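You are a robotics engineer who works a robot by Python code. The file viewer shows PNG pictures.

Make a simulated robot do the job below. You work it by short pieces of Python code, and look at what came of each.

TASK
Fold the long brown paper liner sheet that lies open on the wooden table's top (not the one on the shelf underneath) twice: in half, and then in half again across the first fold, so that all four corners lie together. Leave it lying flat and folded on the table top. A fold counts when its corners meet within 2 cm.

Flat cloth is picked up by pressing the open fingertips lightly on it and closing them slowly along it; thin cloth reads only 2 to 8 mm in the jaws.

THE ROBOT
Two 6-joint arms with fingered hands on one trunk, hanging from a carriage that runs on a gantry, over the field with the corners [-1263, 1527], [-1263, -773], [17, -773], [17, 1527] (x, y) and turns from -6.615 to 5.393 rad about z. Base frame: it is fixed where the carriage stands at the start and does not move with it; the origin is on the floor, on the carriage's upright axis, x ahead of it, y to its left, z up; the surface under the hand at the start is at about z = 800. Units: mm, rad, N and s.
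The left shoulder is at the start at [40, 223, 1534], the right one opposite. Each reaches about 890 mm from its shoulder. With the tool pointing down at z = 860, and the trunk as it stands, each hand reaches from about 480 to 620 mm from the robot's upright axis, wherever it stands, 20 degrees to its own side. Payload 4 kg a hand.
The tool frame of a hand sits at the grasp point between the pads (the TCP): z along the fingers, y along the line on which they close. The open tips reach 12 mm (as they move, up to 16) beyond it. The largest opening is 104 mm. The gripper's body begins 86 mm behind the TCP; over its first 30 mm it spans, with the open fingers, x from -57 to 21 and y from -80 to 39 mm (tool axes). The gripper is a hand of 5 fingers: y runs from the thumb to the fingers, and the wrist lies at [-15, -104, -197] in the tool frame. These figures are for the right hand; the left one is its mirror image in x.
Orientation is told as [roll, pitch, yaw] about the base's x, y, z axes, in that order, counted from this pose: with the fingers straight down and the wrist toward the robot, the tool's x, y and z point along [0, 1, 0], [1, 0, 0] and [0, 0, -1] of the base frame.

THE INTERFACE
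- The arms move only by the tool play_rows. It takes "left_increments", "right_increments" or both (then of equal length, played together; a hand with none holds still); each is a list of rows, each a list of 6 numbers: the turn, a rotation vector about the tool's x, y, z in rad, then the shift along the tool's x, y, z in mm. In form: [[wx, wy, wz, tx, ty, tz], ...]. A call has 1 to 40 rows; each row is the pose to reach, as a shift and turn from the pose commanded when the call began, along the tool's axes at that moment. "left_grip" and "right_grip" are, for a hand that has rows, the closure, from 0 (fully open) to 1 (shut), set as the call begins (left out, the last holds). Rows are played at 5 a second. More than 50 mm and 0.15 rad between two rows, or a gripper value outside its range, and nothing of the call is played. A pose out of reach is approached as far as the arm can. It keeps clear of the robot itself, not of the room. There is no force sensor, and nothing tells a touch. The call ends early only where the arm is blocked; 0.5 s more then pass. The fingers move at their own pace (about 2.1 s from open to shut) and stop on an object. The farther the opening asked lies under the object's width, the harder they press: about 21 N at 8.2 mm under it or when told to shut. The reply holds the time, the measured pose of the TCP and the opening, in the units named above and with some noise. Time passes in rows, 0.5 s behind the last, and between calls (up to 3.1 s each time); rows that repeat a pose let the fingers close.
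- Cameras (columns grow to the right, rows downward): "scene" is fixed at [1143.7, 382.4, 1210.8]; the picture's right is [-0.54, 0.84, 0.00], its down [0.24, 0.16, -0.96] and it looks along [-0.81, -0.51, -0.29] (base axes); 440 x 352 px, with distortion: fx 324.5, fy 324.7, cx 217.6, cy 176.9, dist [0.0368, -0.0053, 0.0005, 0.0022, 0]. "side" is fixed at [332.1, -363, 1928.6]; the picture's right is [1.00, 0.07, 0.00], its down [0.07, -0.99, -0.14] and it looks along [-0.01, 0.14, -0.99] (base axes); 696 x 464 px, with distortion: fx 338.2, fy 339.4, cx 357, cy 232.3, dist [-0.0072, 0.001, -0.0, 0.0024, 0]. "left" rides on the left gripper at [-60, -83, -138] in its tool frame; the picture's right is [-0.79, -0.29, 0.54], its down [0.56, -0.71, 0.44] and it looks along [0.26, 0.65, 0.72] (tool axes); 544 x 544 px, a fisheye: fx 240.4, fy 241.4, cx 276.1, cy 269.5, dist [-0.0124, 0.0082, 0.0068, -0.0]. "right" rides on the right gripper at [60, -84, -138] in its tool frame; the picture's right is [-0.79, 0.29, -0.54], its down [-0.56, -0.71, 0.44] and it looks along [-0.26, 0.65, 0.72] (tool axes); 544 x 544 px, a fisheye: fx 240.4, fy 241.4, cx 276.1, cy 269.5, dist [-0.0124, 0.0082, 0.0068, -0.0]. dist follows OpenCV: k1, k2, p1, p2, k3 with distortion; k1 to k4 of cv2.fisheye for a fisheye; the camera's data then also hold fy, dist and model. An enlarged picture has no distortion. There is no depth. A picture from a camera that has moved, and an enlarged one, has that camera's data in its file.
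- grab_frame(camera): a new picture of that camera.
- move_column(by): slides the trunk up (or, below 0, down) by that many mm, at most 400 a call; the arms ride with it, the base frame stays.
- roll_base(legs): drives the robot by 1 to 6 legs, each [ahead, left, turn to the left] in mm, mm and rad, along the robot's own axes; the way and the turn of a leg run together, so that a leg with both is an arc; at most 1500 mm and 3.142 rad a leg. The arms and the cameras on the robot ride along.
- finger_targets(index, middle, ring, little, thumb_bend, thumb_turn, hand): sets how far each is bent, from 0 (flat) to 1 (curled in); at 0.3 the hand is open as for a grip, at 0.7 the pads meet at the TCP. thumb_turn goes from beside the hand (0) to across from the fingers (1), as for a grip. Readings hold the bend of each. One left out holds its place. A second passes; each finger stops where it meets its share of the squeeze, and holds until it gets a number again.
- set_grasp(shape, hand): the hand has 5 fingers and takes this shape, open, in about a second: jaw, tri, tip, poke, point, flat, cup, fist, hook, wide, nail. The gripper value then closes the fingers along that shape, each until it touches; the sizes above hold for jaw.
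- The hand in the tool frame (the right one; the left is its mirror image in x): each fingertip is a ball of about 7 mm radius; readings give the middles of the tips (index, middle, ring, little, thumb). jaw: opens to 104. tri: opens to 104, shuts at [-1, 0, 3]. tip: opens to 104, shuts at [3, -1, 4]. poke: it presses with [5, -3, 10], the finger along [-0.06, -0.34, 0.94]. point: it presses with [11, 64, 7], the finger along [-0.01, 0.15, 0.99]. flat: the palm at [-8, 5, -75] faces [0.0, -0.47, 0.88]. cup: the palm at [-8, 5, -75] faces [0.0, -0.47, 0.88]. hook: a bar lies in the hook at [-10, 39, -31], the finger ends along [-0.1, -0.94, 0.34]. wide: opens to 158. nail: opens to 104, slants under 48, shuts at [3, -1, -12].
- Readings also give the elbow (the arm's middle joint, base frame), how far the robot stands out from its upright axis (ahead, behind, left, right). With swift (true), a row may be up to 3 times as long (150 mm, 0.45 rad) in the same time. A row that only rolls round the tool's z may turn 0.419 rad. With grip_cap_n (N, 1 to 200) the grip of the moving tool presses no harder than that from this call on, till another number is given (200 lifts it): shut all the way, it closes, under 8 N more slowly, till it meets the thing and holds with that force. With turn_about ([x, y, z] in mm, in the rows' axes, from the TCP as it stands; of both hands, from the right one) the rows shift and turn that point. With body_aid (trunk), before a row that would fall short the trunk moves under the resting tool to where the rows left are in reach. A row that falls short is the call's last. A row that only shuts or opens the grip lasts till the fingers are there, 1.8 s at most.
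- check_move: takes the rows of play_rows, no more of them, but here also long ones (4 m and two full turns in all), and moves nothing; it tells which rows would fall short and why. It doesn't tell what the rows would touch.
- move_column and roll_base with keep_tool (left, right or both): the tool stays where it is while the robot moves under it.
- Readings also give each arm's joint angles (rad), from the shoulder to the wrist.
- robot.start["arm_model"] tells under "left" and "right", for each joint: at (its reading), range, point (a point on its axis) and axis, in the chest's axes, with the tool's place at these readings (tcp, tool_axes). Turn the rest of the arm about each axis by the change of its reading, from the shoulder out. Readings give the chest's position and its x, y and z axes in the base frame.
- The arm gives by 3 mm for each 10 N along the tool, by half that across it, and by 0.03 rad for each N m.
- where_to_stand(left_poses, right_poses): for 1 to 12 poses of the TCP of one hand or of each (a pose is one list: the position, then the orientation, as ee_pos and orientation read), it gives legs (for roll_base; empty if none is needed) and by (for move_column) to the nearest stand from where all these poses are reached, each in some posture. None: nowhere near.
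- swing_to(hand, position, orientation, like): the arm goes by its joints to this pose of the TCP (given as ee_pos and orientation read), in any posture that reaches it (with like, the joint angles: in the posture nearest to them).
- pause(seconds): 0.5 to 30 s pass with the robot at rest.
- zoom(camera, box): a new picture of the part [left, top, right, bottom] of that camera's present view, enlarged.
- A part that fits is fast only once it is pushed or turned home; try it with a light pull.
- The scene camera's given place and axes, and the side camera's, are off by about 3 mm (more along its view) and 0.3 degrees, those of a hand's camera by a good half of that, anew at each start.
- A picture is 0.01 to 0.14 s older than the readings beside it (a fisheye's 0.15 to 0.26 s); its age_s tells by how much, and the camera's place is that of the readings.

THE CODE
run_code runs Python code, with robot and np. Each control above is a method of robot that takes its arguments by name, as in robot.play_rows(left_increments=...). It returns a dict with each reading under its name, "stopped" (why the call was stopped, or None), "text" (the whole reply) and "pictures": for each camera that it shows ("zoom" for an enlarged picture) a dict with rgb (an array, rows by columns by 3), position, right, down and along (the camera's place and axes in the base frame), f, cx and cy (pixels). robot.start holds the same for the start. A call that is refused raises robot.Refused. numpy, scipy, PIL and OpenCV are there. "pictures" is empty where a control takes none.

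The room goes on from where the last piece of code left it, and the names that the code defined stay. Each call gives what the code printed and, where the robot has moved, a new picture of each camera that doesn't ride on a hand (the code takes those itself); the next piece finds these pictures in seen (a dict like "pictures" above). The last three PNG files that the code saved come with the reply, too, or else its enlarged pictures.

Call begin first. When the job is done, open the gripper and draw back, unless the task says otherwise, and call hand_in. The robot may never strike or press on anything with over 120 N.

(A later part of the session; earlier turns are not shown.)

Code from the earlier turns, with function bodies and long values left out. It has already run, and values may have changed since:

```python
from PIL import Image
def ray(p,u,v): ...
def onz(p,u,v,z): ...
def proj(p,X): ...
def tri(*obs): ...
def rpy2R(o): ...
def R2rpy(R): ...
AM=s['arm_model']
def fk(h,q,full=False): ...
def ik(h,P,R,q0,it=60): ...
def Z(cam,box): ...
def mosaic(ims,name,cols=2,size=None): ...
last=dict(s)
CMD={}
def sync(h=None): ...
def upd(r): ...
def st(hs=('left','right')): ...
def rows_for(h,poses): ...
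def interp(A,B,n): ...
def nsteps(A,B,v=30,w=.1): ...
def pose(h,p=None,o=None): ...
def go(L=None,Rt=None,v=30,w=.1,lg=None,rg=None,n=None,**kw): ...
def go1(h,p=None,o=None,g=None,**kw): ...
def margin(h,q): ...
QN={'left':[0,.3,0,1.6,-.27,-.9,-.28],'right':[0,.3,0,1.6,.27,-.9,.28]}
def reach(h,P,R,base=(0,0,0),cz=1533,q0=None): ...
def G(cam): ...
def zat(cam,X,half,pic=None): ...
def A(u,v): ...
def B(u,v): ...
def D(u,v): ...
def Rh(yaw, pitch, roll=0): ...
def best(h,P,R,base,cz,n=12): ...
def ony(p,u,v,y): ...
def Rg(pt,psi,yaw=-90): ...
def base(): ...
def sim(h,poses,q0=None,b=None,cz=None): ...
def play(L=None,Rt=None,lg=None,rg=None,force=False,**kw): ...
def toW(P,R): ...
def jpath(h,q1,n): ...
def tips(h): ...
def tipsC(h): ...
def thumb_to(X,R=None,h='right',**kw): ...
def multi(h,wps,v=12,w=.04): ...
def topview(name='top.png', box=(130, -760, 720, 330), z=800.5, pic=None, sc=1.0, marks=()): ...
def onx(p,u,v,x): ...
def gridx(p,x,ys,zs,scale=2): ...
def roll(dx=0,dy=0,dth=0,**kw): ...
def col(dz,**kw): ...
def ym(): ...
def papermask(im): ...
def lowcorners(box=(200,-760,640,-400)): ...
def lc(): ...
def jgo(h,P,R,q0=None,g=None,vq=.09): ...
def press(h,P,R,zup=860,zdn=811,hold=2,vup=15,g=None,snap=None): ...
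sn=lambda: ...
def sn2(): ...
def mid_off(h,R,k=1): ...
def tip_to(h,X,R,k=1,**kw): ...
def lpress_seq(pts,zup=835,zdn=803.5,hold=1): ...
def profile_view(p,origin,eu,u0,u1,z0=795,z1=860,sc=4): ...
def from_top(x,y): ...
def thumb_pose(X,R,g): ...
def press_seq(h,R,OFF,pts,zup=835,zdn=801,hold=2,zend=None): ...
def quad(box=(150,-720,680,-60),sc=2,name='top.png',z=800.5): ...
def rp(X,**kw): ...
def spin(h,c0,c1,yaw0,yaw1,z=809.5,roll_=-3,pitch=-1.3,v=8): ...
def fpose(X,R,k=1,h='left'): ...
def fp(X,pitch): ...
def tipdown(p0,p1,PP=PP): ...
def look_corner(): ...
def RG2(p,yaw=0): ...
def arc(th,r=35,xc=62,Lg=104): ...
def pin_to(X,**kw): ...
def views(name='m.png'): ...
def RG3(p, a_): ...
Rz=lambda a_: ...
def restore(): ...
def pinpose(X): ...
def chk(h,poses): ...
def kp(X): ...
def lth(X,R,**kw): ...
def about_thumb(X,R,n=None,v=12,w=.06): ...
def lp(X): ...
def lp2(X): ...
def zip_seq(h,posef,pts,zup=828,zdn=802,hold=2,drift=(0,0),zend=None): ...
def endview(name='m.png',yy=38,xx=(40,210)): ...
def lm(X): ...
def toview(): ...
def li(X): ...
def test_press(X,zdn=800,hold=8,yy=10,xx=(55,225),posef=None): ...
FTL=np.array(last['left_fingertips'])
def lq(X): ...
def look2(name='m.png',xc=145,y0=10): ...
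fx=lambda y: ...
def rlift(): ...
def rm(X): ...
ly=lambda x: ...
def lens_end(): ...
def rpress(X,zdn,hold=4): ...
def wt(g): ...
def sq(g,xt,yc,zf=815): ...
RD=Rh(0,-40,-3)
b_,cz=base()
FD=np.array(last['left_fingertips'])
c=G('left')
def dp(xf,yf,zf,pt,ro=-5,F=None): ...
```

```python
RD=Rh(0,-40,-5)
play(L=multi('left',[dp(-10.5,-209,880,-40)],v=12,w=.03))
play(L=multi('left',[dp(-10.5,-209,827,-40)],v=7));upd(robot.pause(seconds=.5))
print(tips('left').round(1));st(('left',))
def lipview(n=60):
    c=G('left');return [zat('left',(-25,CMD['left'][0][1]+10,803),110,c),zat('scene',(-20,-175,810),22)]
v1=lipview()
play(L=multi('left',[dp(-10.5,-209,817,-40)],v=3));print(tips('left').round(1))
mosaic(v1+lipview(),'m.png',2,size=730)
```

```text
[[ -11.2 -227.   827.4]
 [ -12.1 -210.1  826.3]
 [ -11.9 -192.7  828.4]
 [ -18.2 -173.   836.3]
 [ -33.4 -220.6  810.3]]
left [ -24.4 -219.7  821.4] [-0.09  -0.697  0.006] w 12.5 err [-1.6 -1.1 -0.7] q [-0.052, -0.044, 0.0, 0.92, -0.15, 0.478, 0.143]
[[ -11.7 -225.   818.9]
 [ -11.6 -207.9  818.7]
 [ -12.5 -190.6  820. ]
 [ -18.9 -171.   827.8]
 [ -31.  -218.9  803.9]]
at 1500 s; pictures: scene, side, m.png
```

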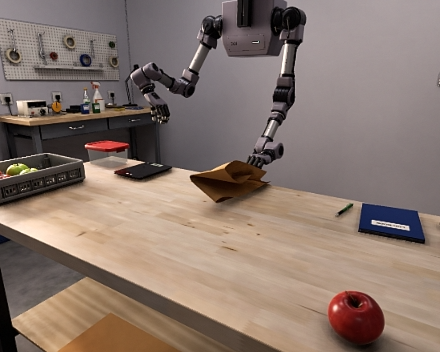

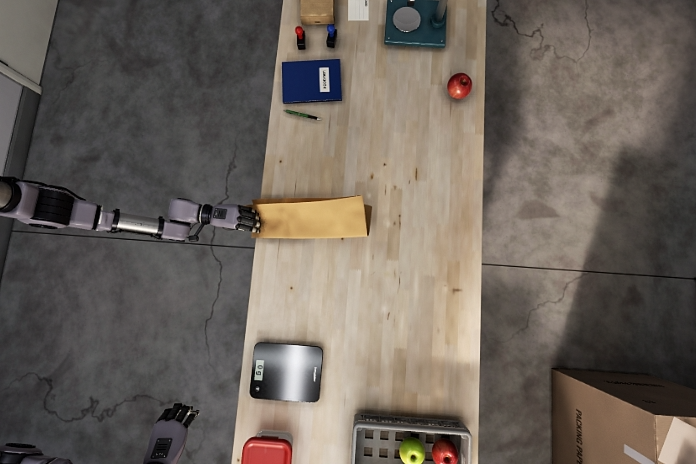

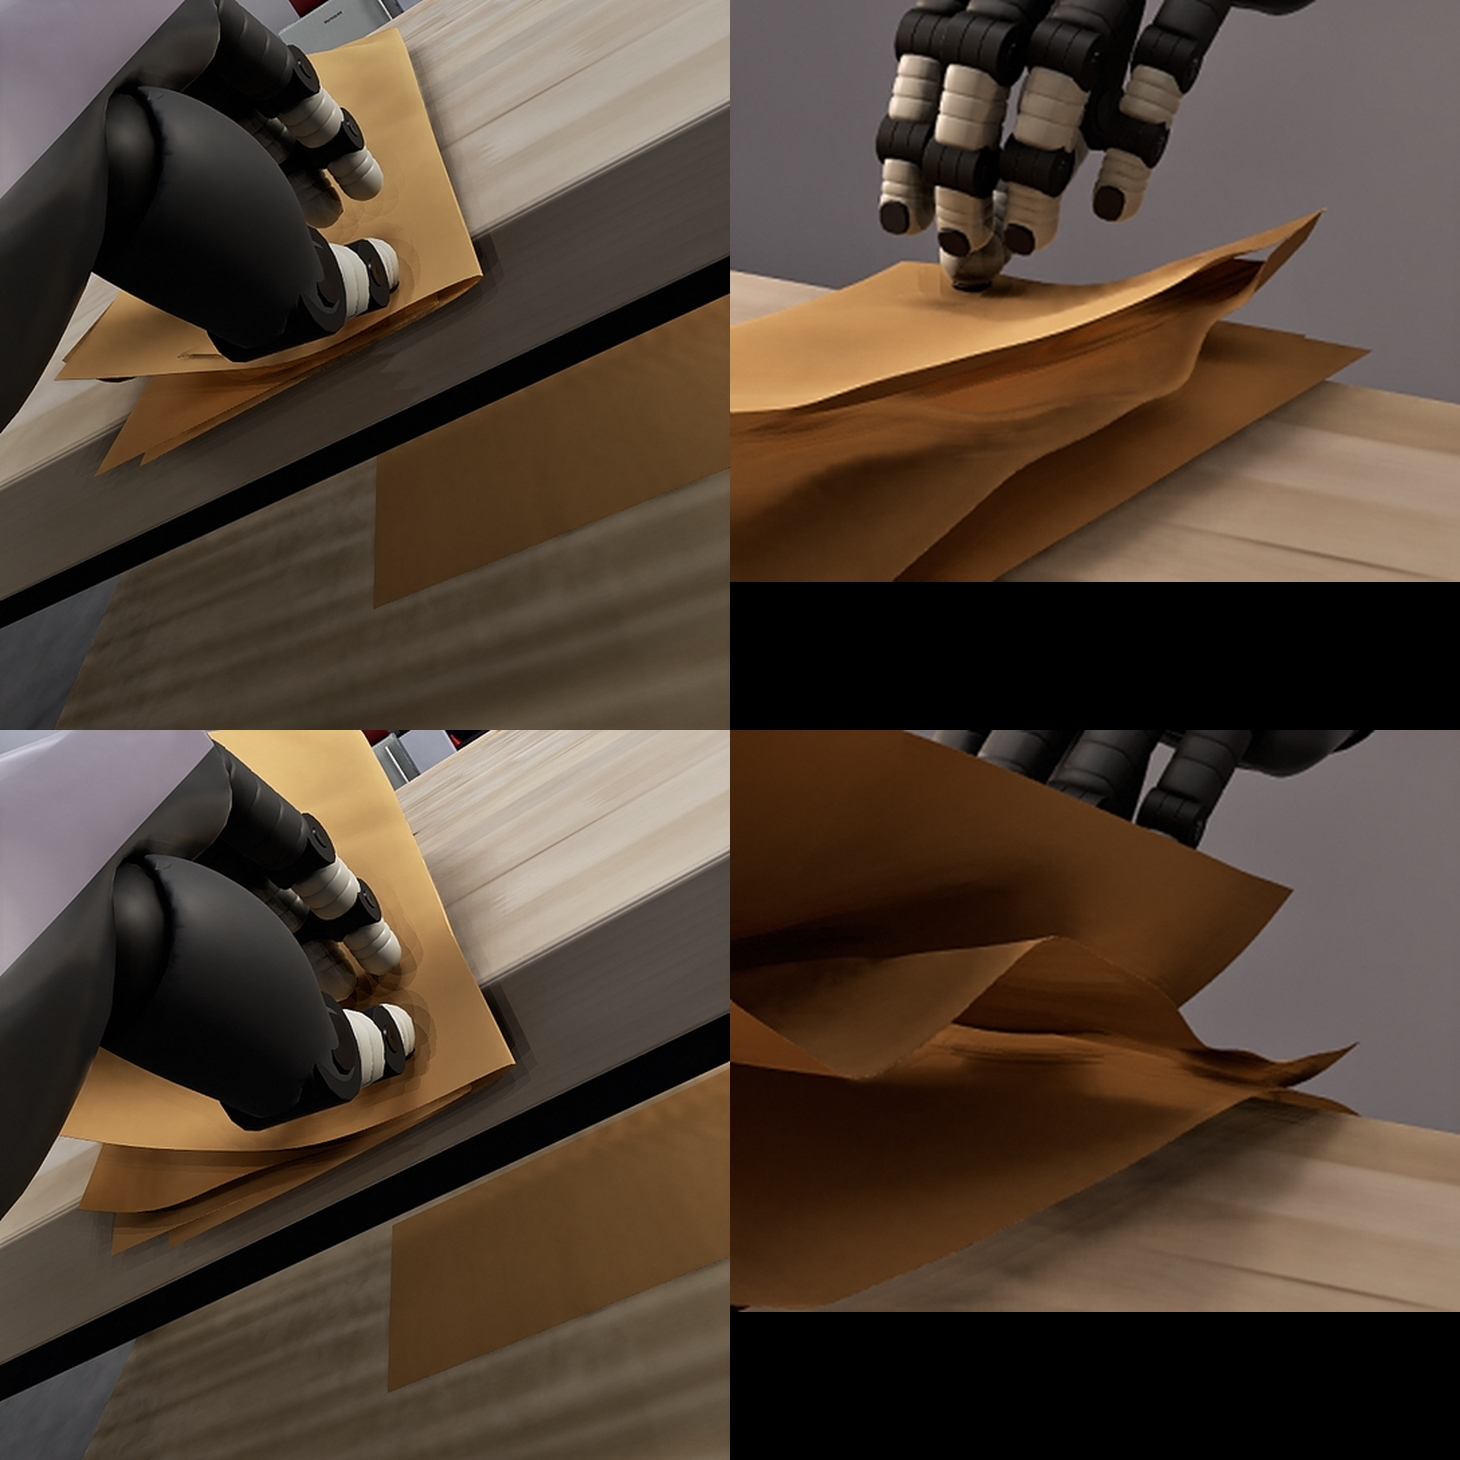

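```python
play(L=multi('left',[dp(-10.5,-209,835,-40),dp(-10.5,-209,885,-40)],v=6))
go1('left',(-110,-150,900),RD,v=15,w=.03)
print(quad((-80,-330,500,-40),name='top.png').round())
c=G('left');mosaic([zat('scene',(170,-180,820),50),zat('left',(-40,-180,815),80,c)],'m.png',2,size=730)
```

```text
[[ -56. -116.]
 [ 372. -140.]
 [ 367. -268.]
 [ -53. -237.]]
at 1505 s; pictures: scene, side, top.png, m.png
```

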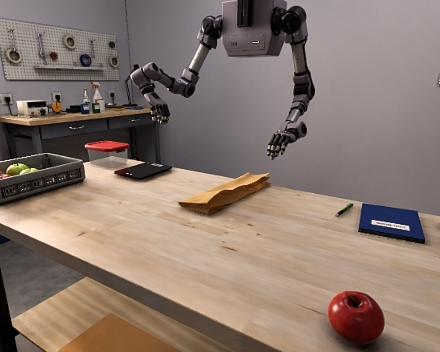

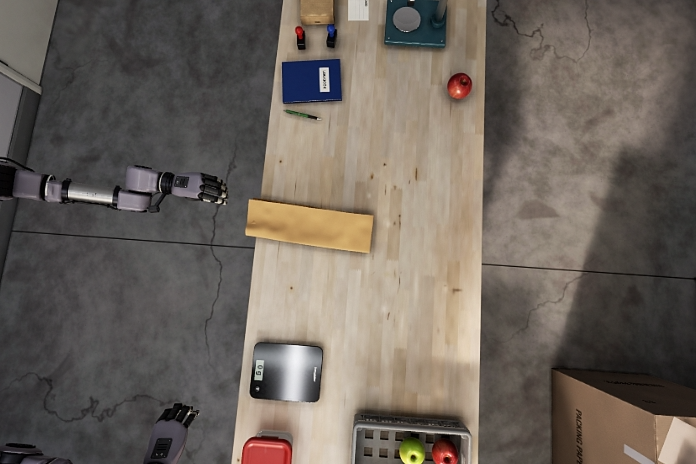

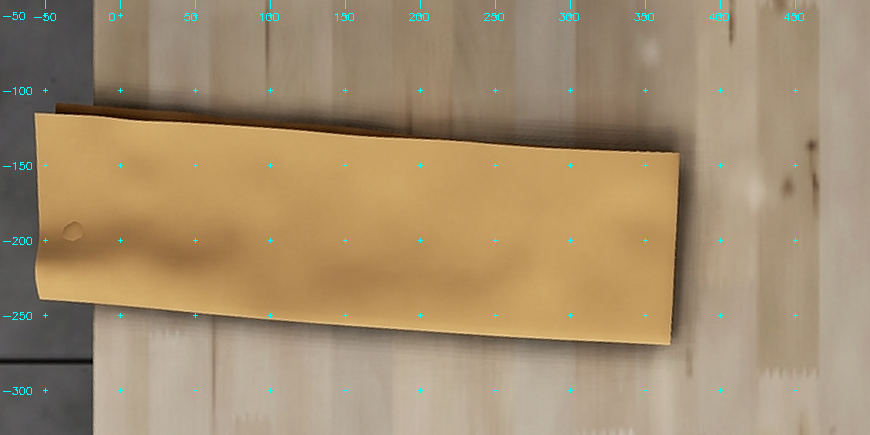

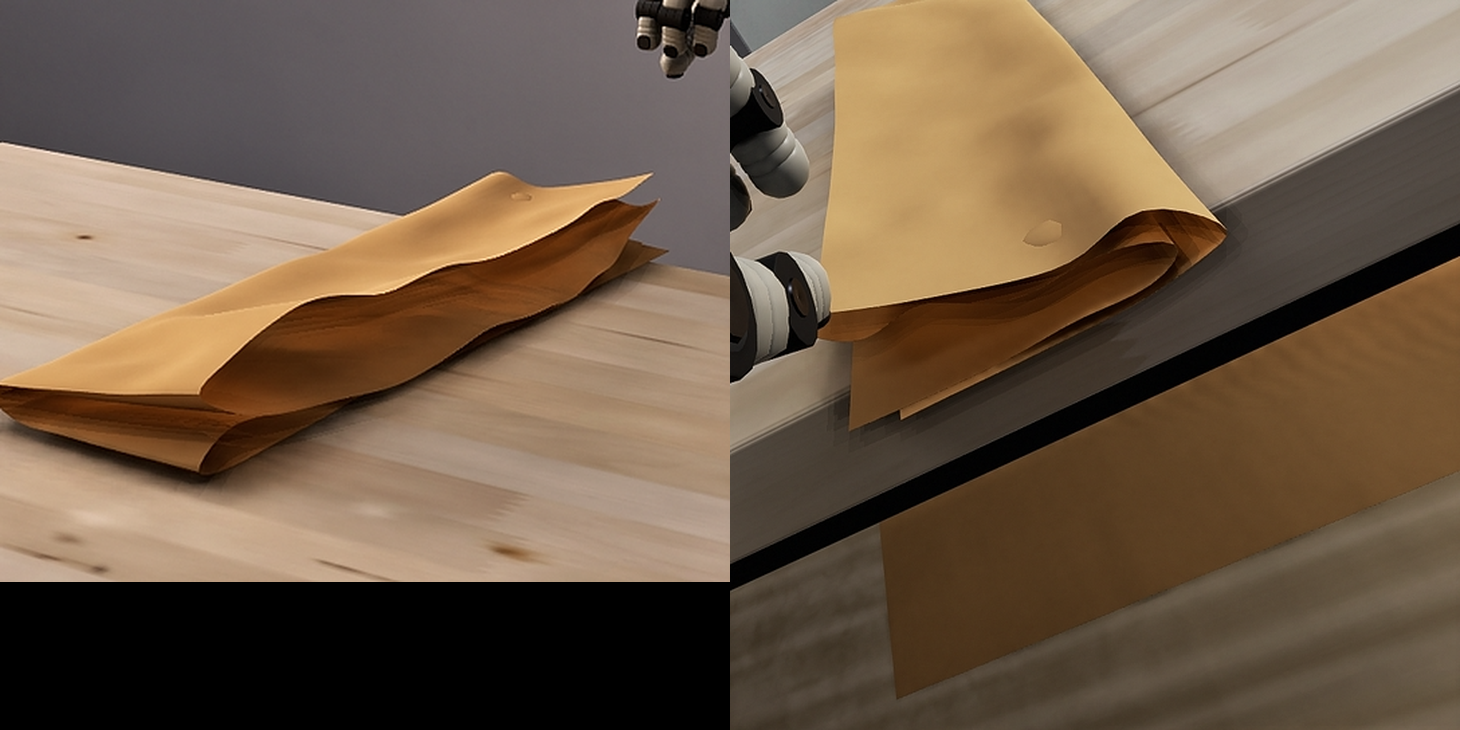

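```python
FDR=FD*[-1,1,1]
def dr(xf,yf,zf,pt,ro=5):
    R=Rh(0,pt,ro);return (np.array([xf,yf,zf])-R@FDR[1],R)
RLP=Rh(-90,-18,-2)
def lpin(X,R=None):
    R=RLP if R is None else R
    return (np.array(X,float)-R@FTL[0],R)
res=[]
for th in (-25,-35,-45):
  for d in (330,390,450):
    for lat in (-30,0,30):
      for cz in (1380,1440):
        t=np.radians(th);b=(-111-d*np.cos(t)-lat*np.sin(t),-60-d*np.sin(t)+lat*np.cos(t),t)
        ql,el=reach('left',*lpin((-10,-147,804)),b,cz,np.array([0,.1,0,1.3,1,-1.2,-1.5]))
        qs=[];q=np.array([0,.1,0,1.3,.8,-.6,-.8]);E=el
        for pt,yf in ((-3,-215),(-20,-215),(-45,-215),(-45,-145),(-3,-145)):
            q,e=reach('right',*dr(-10,yf,806,pt),b,cz,q);qs.append(q);E=max(E,e)
        qs=np.array(qs)
        if E<3e-3: res.append((min(ql[1],qs[:3,1].min()),th,d,lat,cz,np.round(b[:2]),ql.round(2).tolist(),qs[[0,2]].round(2).tolist()))
res.sort(key=lambda r:-r[0])
for r in res[:8]: print(r)
```

```text
(np.float64(-0.18900768788547984), -25, 390, 30, 1440, array([-452.,  132.]), [0.43, -0.19, 0.0, 0.72, 0.91, -0.89, -1.59], [[0.23, -0.16, 0.0, 1.14, 0.28, -0.77, -0.56], [0.25, 0.1, 0.0, 0.67, 2.29, -0.75, -2.35]])
(np.float64(-0.19554997391753182), -25, 450, 30, 1380, array([-506.,  157.]), [0.55, -0.2, 0.0, 0.73, 0.84, -0.96, -1.45], [[0.38, -0.16, 0.0, 1.11, 0.25, -0.89, -0.49], [0.25, 0.07, 0.0, 0.97, 1.95, -0.57, -1.95]])
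(np.float64(-0.20363625624898943), -35, 450, 30, 1380, array([-462.,  223.]), [0.39, -0.2, 0.0, 0.98, 0.74, -0.9, -1.27], [[0.49, -0.16, 0.0, 0.95, 0.36, -0.91, -0.69], [0.44, 0.07, 0.0, 0.66, 1.94, -0.78, -2.04]])
(np.float64(-0.2130356721140324), -25, 450, 0, 1380, array([-519.,  130.]), [0.53, -0.15, 0.0, 0.78, 0.87, -1.01, -1.45], [[0.39, -0.21, 0.0, 1.08, 0.18, -0.86, -0.46], [0.25, 0.02, 0.0, 0.97, 1.91, -0.54, -1.96]])
(np.float64(-0.2136327037190576), -35, 450, 0, 1380, array([-480.,  198.]), [0.38, -0.15, 0.0, 1.01, 0.79, -0.94, -1.27], [[0.5, -0.21, 0.0, 0.92, 0.3, -0.88, -0.66], [0.44, 0.02, 0.0, 0.67, 1.91, -0.74, -2.05]])
(np.float64(-0.21386017819966643), -25, 390, 0, 1440, array([-464.,  105.]), [0.41, -0.14, 0.0, 0.77, 0.94, -0.94, -1.59], [[0.24, -0.21, 0.0, 1.1, 0.21, -0.75, -0.54], [0.25, 0.05, 0.0, 0.68, 2.28, -0.71, -2.38]])
(np.float64(-0.22431058697894637), -35, 330, 30, 1440, array([-364.,  154.]), [0.06, -0.22, 0.0, 1.22, 0.77, -0.88, -1.38], [[0.13, -0.19, 0.0, 1.28, 0.35, -0.9, -0.76], [0.14, 0.09, 0.0, 0.86, 2.06, -0.81, -2.17]])
(np.float64(-0.2245820771009429), -25, 330, 30, 1440, array([-397.,  107.]), [0.17, -0.22, 0.0, 1.09, 0.8, -0.99, -1.5], [[0.04, -0.18, 0.0, 1.37, 0.26, -0.83, -0.58], [0.01, 0.1, 0.0, 1.0, 2.23, -0.67, -2.25]])
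at 1505 s; pictures: none, as the robot has not moved
```

```python
import time, inspect
sync()
print(st())
print(base())
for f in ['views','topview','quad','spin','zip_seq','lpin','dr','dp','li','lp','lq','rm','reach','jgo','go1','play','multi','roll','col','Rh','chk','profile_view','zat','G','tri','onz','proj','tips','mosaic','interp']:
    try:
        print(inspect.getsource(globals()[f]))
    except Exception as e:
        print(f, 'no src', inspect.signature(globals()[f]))
```

```text
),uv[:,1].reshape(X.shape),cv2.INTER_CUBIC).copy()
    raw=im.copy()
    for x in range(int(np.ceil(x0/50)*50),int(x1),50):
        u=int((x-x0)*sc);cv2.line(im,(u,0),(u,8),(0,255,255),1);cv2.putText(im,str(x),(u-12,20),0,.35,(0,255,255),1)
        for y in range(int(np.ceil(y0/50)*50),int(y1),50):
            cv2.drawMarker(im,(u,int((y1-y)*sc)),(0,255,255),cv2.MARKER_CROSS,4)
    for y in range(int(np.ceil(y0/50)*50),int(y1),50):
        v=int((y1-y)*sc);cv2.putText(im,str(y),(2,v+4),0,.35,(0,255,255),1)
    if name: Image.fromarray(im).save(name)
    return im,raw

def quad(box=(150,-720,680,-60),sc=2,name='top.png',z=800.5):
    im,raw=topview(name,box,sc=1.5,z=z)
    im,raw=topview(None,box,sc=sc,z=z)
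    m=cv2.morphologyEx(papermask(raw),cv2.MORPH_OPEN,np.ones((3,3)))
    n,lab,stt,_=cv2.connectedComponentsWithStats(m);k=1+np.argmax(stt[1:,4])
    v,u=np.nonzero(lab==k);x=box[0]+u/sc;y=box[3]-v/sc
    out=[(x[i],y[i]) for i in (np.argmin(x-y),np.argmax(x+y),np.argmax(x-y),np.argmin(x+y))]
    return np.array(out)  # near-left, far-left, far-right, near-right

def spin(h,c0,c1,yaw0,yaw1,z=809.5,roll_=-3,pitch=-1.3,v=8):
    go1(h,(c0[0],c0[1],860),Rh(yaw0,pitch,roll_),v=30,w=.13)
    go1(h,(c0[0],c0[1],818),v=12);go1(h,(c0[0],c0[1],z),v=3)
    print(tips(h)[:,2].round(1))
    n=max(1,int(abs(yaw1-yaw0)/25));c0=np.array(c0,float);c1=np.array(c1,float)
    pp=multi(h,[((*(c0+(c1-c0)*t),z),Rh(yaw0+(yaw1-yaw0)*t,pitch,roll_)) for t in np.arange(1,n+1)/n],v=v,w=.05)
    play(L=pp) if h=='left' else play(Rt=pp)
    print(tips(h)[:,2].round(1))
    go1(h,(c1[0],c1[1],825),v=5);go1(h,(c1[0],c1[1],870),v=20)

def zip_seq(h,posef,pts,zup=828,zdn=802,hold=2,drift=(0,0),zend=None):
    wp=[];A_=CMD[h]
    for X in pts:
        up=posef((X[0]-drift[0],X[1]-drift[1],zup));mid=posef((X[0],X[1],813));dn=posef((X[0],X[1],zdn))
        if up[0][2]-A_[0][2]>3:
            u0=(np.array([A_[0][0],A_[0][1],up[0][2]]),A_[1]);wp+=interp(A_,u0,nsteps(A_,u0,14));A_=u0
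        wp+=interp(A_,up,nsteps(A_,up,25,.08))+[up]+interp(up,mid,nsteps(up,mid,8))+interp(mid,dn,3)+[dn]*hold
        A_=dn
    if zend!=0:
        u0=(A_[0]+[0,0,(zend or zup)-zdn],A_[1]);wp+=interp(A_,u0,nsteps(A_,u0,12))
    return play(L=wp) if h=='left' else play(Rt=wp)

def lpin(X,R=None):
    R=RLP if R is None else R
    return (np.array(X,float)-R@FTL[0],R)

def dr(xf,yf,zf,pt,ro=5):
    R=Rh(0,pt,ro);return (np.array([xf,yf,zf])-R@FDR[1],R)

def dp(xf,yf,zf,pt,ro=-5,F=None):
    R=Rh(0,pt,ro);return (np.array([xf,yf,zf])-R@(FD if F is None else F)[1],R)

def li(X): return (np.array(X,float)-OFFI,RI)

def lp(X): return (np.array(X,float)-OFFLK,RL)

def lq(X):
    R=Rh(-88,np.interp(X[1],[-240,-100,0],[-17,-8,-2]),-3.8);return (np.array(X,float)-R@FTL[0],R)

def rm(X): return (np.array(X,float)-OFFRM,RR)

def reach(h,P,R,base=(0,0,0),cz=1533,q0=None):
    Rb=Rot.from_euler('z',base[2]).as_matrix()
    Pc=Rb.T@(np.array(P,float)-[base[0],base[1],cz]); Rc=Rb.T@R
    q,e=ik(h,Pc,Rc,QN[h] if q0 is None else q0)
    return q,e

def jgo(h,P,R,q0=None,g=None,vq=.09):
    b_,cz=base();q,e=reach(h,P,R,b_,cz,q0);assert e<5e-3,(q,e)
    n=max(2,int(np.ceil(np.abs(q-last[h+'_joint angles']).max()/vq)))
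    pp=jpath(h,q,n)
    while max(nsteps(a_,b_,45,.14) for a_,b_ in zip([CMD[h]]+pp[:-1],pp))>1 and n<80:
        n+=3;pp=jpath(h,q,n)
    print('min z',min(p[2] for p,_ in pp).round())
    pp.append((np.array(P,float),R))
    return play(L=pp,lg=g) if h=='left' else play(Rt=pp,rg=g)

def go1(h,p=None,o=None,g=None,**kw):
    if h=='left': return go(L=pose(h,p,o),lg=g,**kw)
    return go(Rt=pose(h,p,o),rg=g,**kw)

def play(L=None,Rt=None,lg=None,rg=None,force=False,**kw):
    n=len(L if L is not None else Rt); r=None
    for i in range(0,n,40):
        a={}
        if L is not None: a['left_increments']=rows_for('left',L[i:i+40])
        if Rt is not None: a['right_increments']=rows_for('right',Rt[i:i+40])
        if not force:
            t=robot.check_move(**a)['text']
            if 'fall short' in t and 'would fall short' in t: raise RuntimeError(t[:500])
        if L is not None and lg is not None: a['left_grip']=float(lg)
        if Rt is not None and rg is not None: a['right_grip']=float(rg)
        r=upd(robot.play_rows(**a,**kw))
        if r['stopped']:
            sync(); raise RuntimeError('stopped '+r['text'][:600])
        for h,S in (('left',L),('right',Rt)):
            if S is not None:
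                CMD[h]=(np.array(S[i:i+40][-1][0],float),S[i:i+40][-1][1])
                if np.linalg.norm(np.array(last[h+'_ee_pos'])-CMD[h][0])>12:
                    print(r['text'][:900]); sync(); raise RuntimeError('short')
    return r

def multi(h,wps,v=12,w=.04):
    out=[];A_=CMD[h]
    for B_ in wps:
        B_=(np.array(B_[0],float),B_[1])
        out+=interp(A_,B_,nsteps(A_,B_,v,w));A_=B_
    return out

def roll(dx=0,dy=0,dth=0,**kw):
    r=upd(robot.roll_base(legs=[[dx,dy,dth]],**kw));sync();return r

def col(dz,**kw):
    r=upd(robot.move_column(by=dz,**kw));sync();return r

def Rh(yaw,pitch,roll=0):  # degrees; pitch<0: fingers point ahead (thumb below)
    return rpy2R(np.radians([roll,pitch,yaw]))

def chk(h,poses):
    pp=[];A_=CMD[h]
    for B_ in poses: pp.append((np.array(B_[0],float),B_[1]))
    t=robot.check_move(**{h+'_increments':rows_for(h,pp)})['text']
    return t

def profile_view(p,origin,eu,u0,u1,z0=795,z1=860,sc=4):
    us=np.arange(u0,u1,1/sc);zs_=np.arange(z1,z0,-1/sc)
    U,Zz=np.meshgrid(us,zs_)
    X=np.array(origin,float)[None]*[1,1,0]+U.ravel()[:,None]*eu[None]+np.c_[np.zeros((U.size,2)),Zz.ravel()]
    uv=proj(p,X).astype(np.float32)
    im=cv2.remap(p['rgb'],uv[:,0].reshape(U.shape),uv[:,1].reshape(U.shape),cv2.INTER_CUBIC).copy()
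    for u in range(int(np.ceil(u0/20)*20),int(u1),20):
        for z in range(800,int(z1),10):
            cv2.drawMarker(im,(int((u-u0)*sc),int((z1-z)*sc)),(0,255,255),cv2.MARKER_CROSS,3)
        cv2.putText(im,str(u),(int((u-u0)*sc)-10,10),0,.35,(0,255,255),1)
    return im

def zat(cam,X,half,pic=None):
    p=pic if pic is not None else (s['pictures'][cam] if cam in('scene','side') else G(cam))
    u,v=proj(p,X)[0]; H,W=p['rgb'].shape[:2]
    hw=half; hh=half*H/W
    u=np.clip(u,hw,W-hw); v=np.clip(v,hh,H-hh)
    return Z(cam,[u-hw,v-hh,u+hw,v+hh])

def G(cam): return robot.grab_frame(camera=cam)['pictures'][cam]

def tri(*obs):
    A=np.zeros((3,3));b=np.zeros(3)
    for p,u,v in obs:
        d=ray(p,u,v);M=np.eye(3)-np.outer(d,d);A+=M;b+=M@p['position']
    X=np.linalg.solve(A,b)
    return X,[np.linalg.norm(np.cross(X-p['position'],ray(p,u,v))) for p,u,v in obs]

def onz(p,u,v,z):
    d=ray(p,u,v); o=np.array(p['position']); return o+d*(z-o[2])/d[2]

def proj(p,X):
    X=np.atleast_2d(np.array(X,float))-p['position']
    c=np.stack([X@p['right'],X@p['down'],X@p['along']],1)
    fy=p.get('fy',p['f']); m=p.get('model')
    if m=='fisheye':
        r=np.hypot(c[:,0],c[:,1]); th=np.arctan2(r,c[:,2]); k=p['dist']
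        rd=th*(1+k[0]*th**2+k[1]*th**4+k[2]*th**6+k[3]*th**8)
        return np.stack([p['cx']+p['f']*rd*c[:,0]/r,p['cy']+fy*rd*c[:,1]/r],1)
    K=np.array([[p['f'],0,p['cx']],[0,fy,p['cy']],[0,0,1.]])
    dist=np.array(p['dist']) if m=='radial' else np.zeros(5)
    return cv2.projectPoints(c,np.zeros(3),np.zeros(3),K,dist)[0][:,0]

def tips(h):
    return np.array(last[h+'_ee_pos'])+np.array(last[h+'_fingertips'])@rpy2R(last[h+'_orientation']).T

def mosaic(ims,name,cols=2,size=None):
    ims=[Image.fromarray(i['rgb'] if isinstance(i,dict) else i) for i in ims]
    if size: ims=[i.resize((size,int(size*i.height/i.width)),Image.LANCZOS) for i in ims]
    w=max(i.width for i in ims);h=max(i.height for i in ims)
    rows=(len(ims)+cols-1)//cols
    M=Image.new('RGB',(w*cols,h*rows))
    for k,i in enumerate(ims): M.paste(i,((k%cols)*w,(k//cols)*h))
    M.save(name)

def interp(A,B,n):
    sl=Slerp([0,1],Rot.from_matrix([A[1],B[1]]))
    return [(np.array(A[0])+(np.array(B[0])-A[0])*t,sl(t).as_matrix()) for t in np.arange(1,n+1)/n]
at 1505 s; pictures: none, as the robot has not moved
```

```python
print(st()); print(base())
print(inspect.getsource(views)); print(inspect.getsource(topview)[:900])
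pl=G('left'); ps=G('scene'); 
im,raw=topview('top.png',(-120,-380,480,0),sc=2)
mosaic([pl,zat('scene',(160,-190,810),70,ps)],'a.png',2,700)
```

```text
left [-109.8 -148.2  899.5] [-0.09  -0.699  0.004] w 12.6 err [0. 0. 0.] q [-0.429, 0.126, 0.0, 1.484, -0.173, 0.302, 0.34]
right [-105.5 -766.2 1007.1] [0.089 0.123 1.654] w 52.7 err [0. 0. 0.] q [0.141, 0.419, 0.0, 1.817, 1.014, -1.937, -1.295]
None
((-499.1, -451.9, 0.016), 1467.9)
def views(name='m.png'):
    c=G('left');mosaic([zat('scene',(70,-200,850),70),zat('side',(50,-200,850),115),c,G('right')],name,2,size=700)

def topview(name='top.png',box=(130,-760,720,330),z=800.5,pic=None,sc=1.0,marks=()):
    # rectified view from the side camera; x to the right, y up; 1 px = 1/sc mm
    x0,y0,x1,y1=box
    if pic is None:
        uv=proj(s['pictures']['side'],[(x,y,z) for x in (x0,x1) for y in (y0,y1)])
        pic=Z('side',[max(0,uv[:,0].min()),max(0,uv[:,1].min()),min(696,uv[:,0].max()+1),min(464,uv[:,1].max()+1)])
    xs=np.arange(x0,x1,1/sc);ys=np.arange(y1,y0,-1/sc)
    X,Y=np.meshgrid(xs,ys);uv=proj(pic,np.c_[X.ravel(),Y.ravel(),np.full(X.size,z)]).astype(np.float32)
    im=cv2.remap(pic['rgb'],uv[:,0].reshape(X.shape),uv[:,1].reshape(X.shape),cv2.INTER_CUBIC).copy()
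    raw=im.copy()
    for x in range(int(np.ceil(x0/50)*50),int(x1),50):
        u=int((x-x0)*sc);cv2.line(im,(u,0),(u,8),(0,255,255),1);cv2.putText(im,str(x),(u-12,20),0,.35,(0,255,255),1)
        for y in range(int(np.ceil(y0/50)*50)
at 1505 s; pictures: top.png, a.png
```

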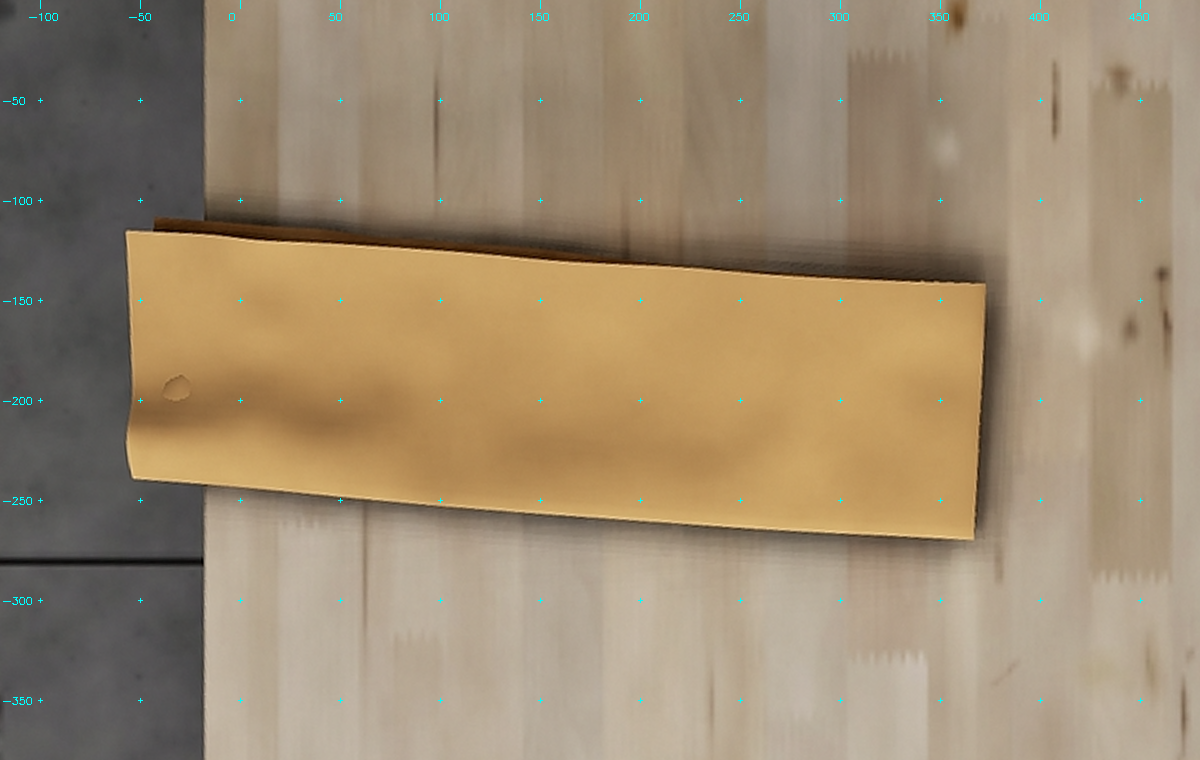

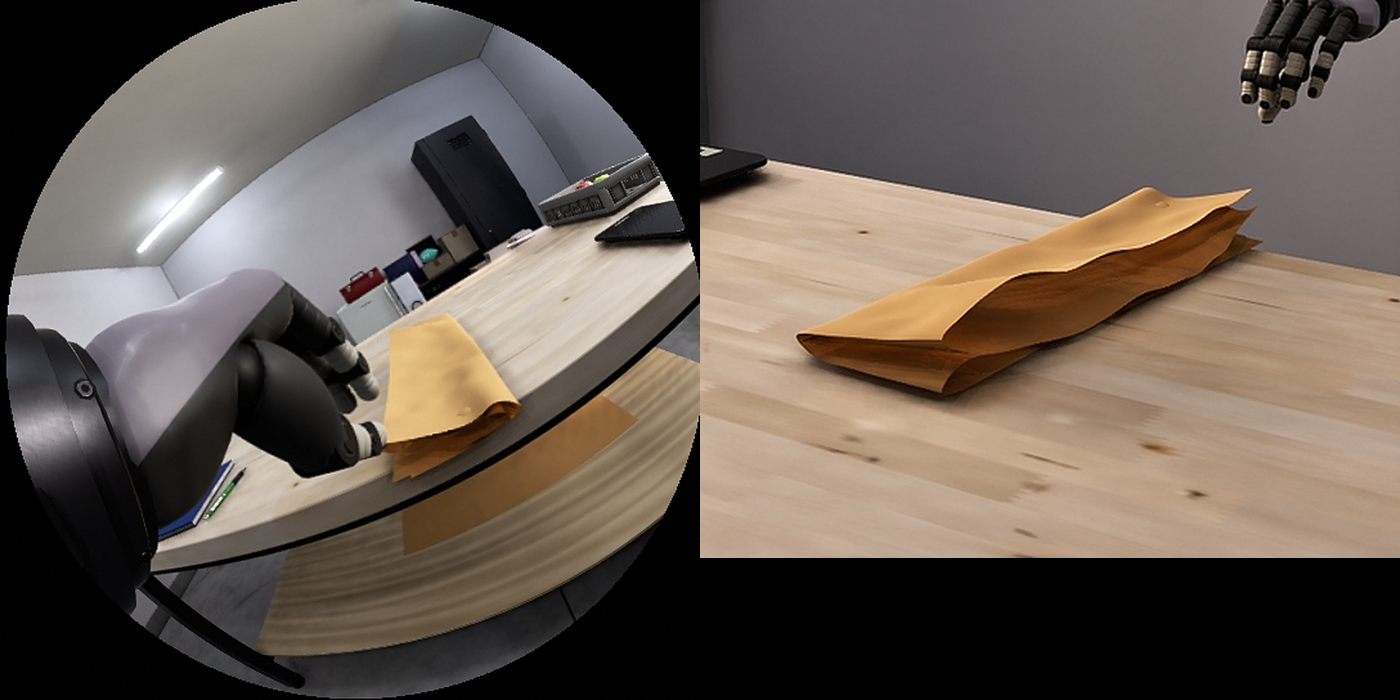

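```python
mosaic([ps,G('side')],'a.png',2,800)
print({k:v for k,v in last.items() if k not in('pictures','text')})
print(QN, FTL, RLP, FD, FDR)
```

```text
{'stopped': None, 'clock': 1505.5, 'left_ee_pos': [-109.8, -148.2, 899.5], 'left_orientation': [-0.09, -0.699, 0.004], 'left_gripper_width': 12.6, 'left_shape': 'jaw', 'left_bend': [0.65, 0.65, 0.65, 0.65, 0.65, 1.0], 'left_fingertips': [[-7.0, 13.9, 4.5], [10.0, 14.0, 3.3], [27.1, 14.2, 0.3], [45.8, 14.5, -11.4], [-0.1, -14.7, 3.4]], 'left_joint angles': [-0.429, 0.126, 0.0, 1.484, -0.173, 0.302, 0.34], 'left_elbow': [-577.2, -184.6, 1146.2], 'right_ee_pos': [-105.5, -766.2, 1007.1], 'right_orientation': [0.089, 0.123, 1.654], 'right_gripper_width': 52.7, 'right_shape': 'jaw', 'right_bend': [0.5, 0.5, 0.5, 0.5, 0.49, 1.0], 'right_fingertips': [[8.1, 33.3, 4.2], [-9.4, 33.3, 3.2], [-29.4, 32.7, 0.4], [-49.7, 33.7, -11.7], [-0.2, -34.2, 3.0]], 'right_joint angles': [0.141, 0.419, 0.0, 1.817, 1.014, -1.937, -1.295], 'right_elbow': [-384.2, -813.2, 1162.0], 'trunk travel left (down, up)': [-641.0, 159.0], 'robot x, y, heading': [-499.1, -451.9, 0.016], 'stands out': [477.0, 143.0, 378.0, 451.0], 'chest position': [-500.9, -452.1, 1467.9], 'chest axes': [[0.9999, 0.0115, 0.0001], [-0.0115, 0.9999, 0.0], [-0.0001, 0.0, 1.0]], 'arm_model': {'left': {'at': [0.69778, -0.31678, 0.0, 0.57509, 2.63423, 0.69516, -2.72079], 'range': [[-1.15192, 2.96706], [-0.40143, 2.56563], [0.0, 0.0], [0.03491, 2.51327], [-2.86234, 2.86234], [-2.00713, 2.00713], [-3.00197, 3.00197]], 'point': [[40.0, 152.4, 0.0], [40.0, 223.0, 0.0], [103.0, 190.8, -75.2], [273.3, 115.8, -231.1], [355.7, 84.8, -285.3], [530.5, -27.2, -355.6], [563.6, -27.2, -399.5]], 'axis': [[0.0, -1.0, 0.0], [0.7663, 0.0, 0.6425], [0.0, 0.0, 0.0], [-0.2002, -0.9502, 0.2387], [-0.9291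, 0.2614, 0.2616], [0.3261, 0.9128, 0.2458], [-0.6017, -0.0001, 0.7987]], 'slides': [False, False, False, False, False, False, False], 'tcp': [634.9, -42.2, -552.8], 'tool_axes': [[-0.0002, 1.0, 0.0], [1.0, 0.0002, -0.0001], [-0.0001, 0.0, -1.0]]}, 'right': {'at': [-0.46984, 0.49061, 0.0, 2.04116, 0.26878, -0.89588, 0.27663], 'range': [[-1.15192, 2.96706], [-0.40143, 2.56563], [0.0, 0.0], [0.03491, 2.51327], [-2.86234, 2.86234], [-2.00713, 2.00713], [-3.00197, 3.00197]], 'point': [[40.0, -152.3, 0.0], [40.0, -223.0, 0.0], [-1.2, -271.6, -81.2], [-70.5, -385.1, -284.3], [27.5, -376.7, -316.4], [246.1, -392.1, -316.0], [279.2, -392.1, -360.0]], 'axis': [[0.0, -1.0, 0.0], [-0.8916, 0.0, 0.4528], [0.0, 0.0, 0.0], [0.2133, -0.8821, 0.4201], [0.9758, 0.2135, -0.0471], [0.2184, -0.9619, 0.1643], [0.6017, 0.0002, -0.7987]], 'slides': [False, False, False, False, False, False, False], 'tcp': [350.5, -377.0, -513.3], 'tool_axes': [[-0.0003, 1.0, 0.0001], [1.0, 0.0003, -0.0001], [-0.0001, 0.0001, -1.0]]}}, "right joints allow a turn about the tool's z of": [2.443, 0.0], "left joints allow a turn about the tool's z of": [3.316, 0.0], 'left hand out of reach, approached as far as the arm can': "row 5 (row 5: the arm can't take that pose from this posture; short by 11.0 mm and 0.0 rad)", 'cut short': 'leg 1'}
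{'left': [0, 0.3, 0, 1.6, -0.27, -0.9, -0.28], 'right': [0, 0.3, 0, 1.6, 0.27, -0.9, 0.28]} [[ -11.2   56.4    2.7]
 [   9.8   63.4    3.1]
 [  31.2   58.8    0. ]
 [  58.2   69.1  -29.2]
 [-104.1  -54.1  -76.8]] [[ 9.99390827e-01  1.11022302e-16 -3.48994967e-02]
 [-1.07845376e-02 -9.51056516e-01 -3.08828750e-01]
 [-3.31913938e-02  3.09016994e-01 -9.50477158e-01]] [[ -7.   13.9   4.5]
 [  9.9  12.6   3.3]
 [ 27.1  14.2   0.3]
 [ 45.8  14.5 -11.4]
 [ -0.6 -14.    2.8]] [[  7.   13.9   4.5]
 [ -9.9  12.6   3.3]
 [-27.1  14.2   0.3]
 [-45.8  14.5 -11.4]
 [  0.6 -14.    2.8]]
at 1505 s; pictures: a.png
```

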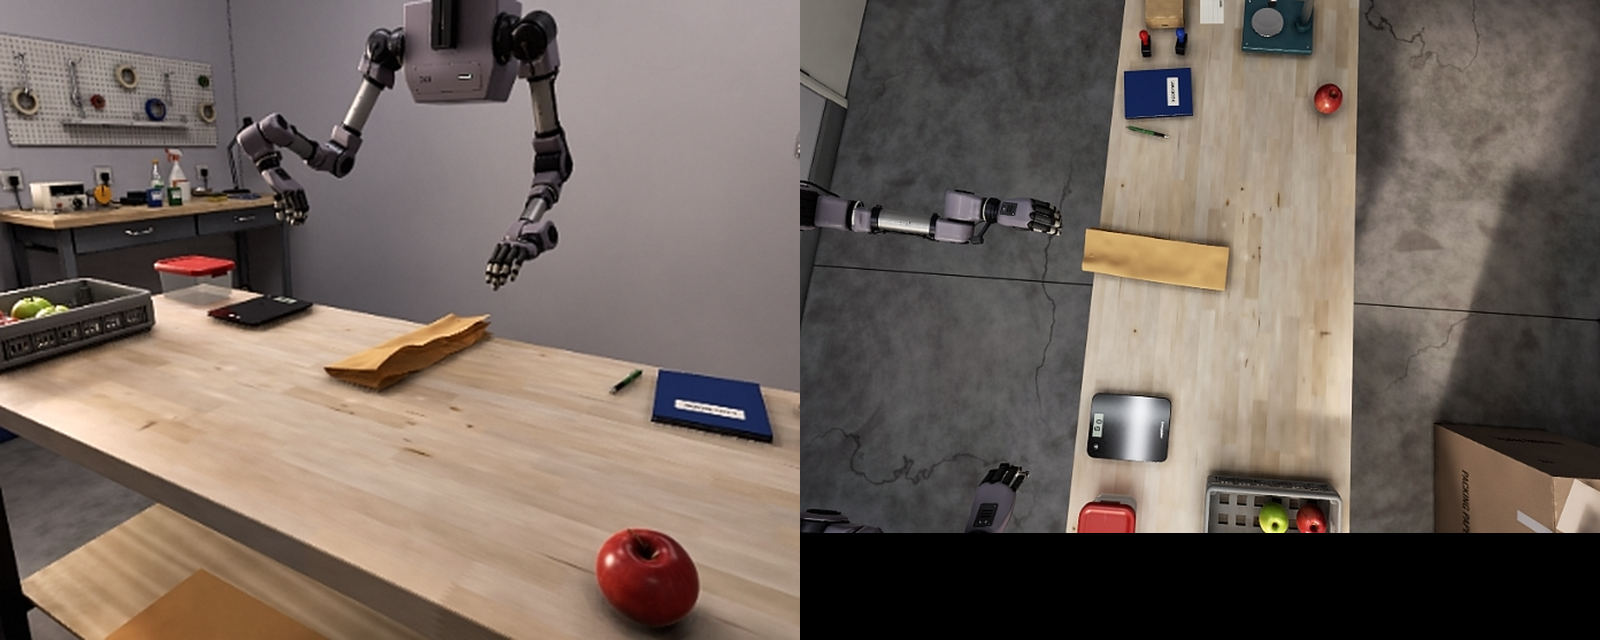

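```python
def side_prof(A,B,name='p.png',z1=870,sc=3,half=62):
    A=np.array([*A,0.]);B=np.array([*B,0.]);Ln=np.linalg.norm(B-A);eu=(B-A)/Ln
    p=zat('scene',(A+B)/2+[0,0,825],half,ps)
    im=profile_view(p,A,eu,-20,Ln+20,790,z1,sc)
    if name: Image.fromarray(im).save(name)
    return im,p
im,p=side_prof((370,-141),(-45,-113),half=50)
Image.fromarray(p['rgb']).resize((1320,1056),Image.LANCZOS).save('q.png')
```

```text
at 1505 s; pictures: p.png, q.png
```

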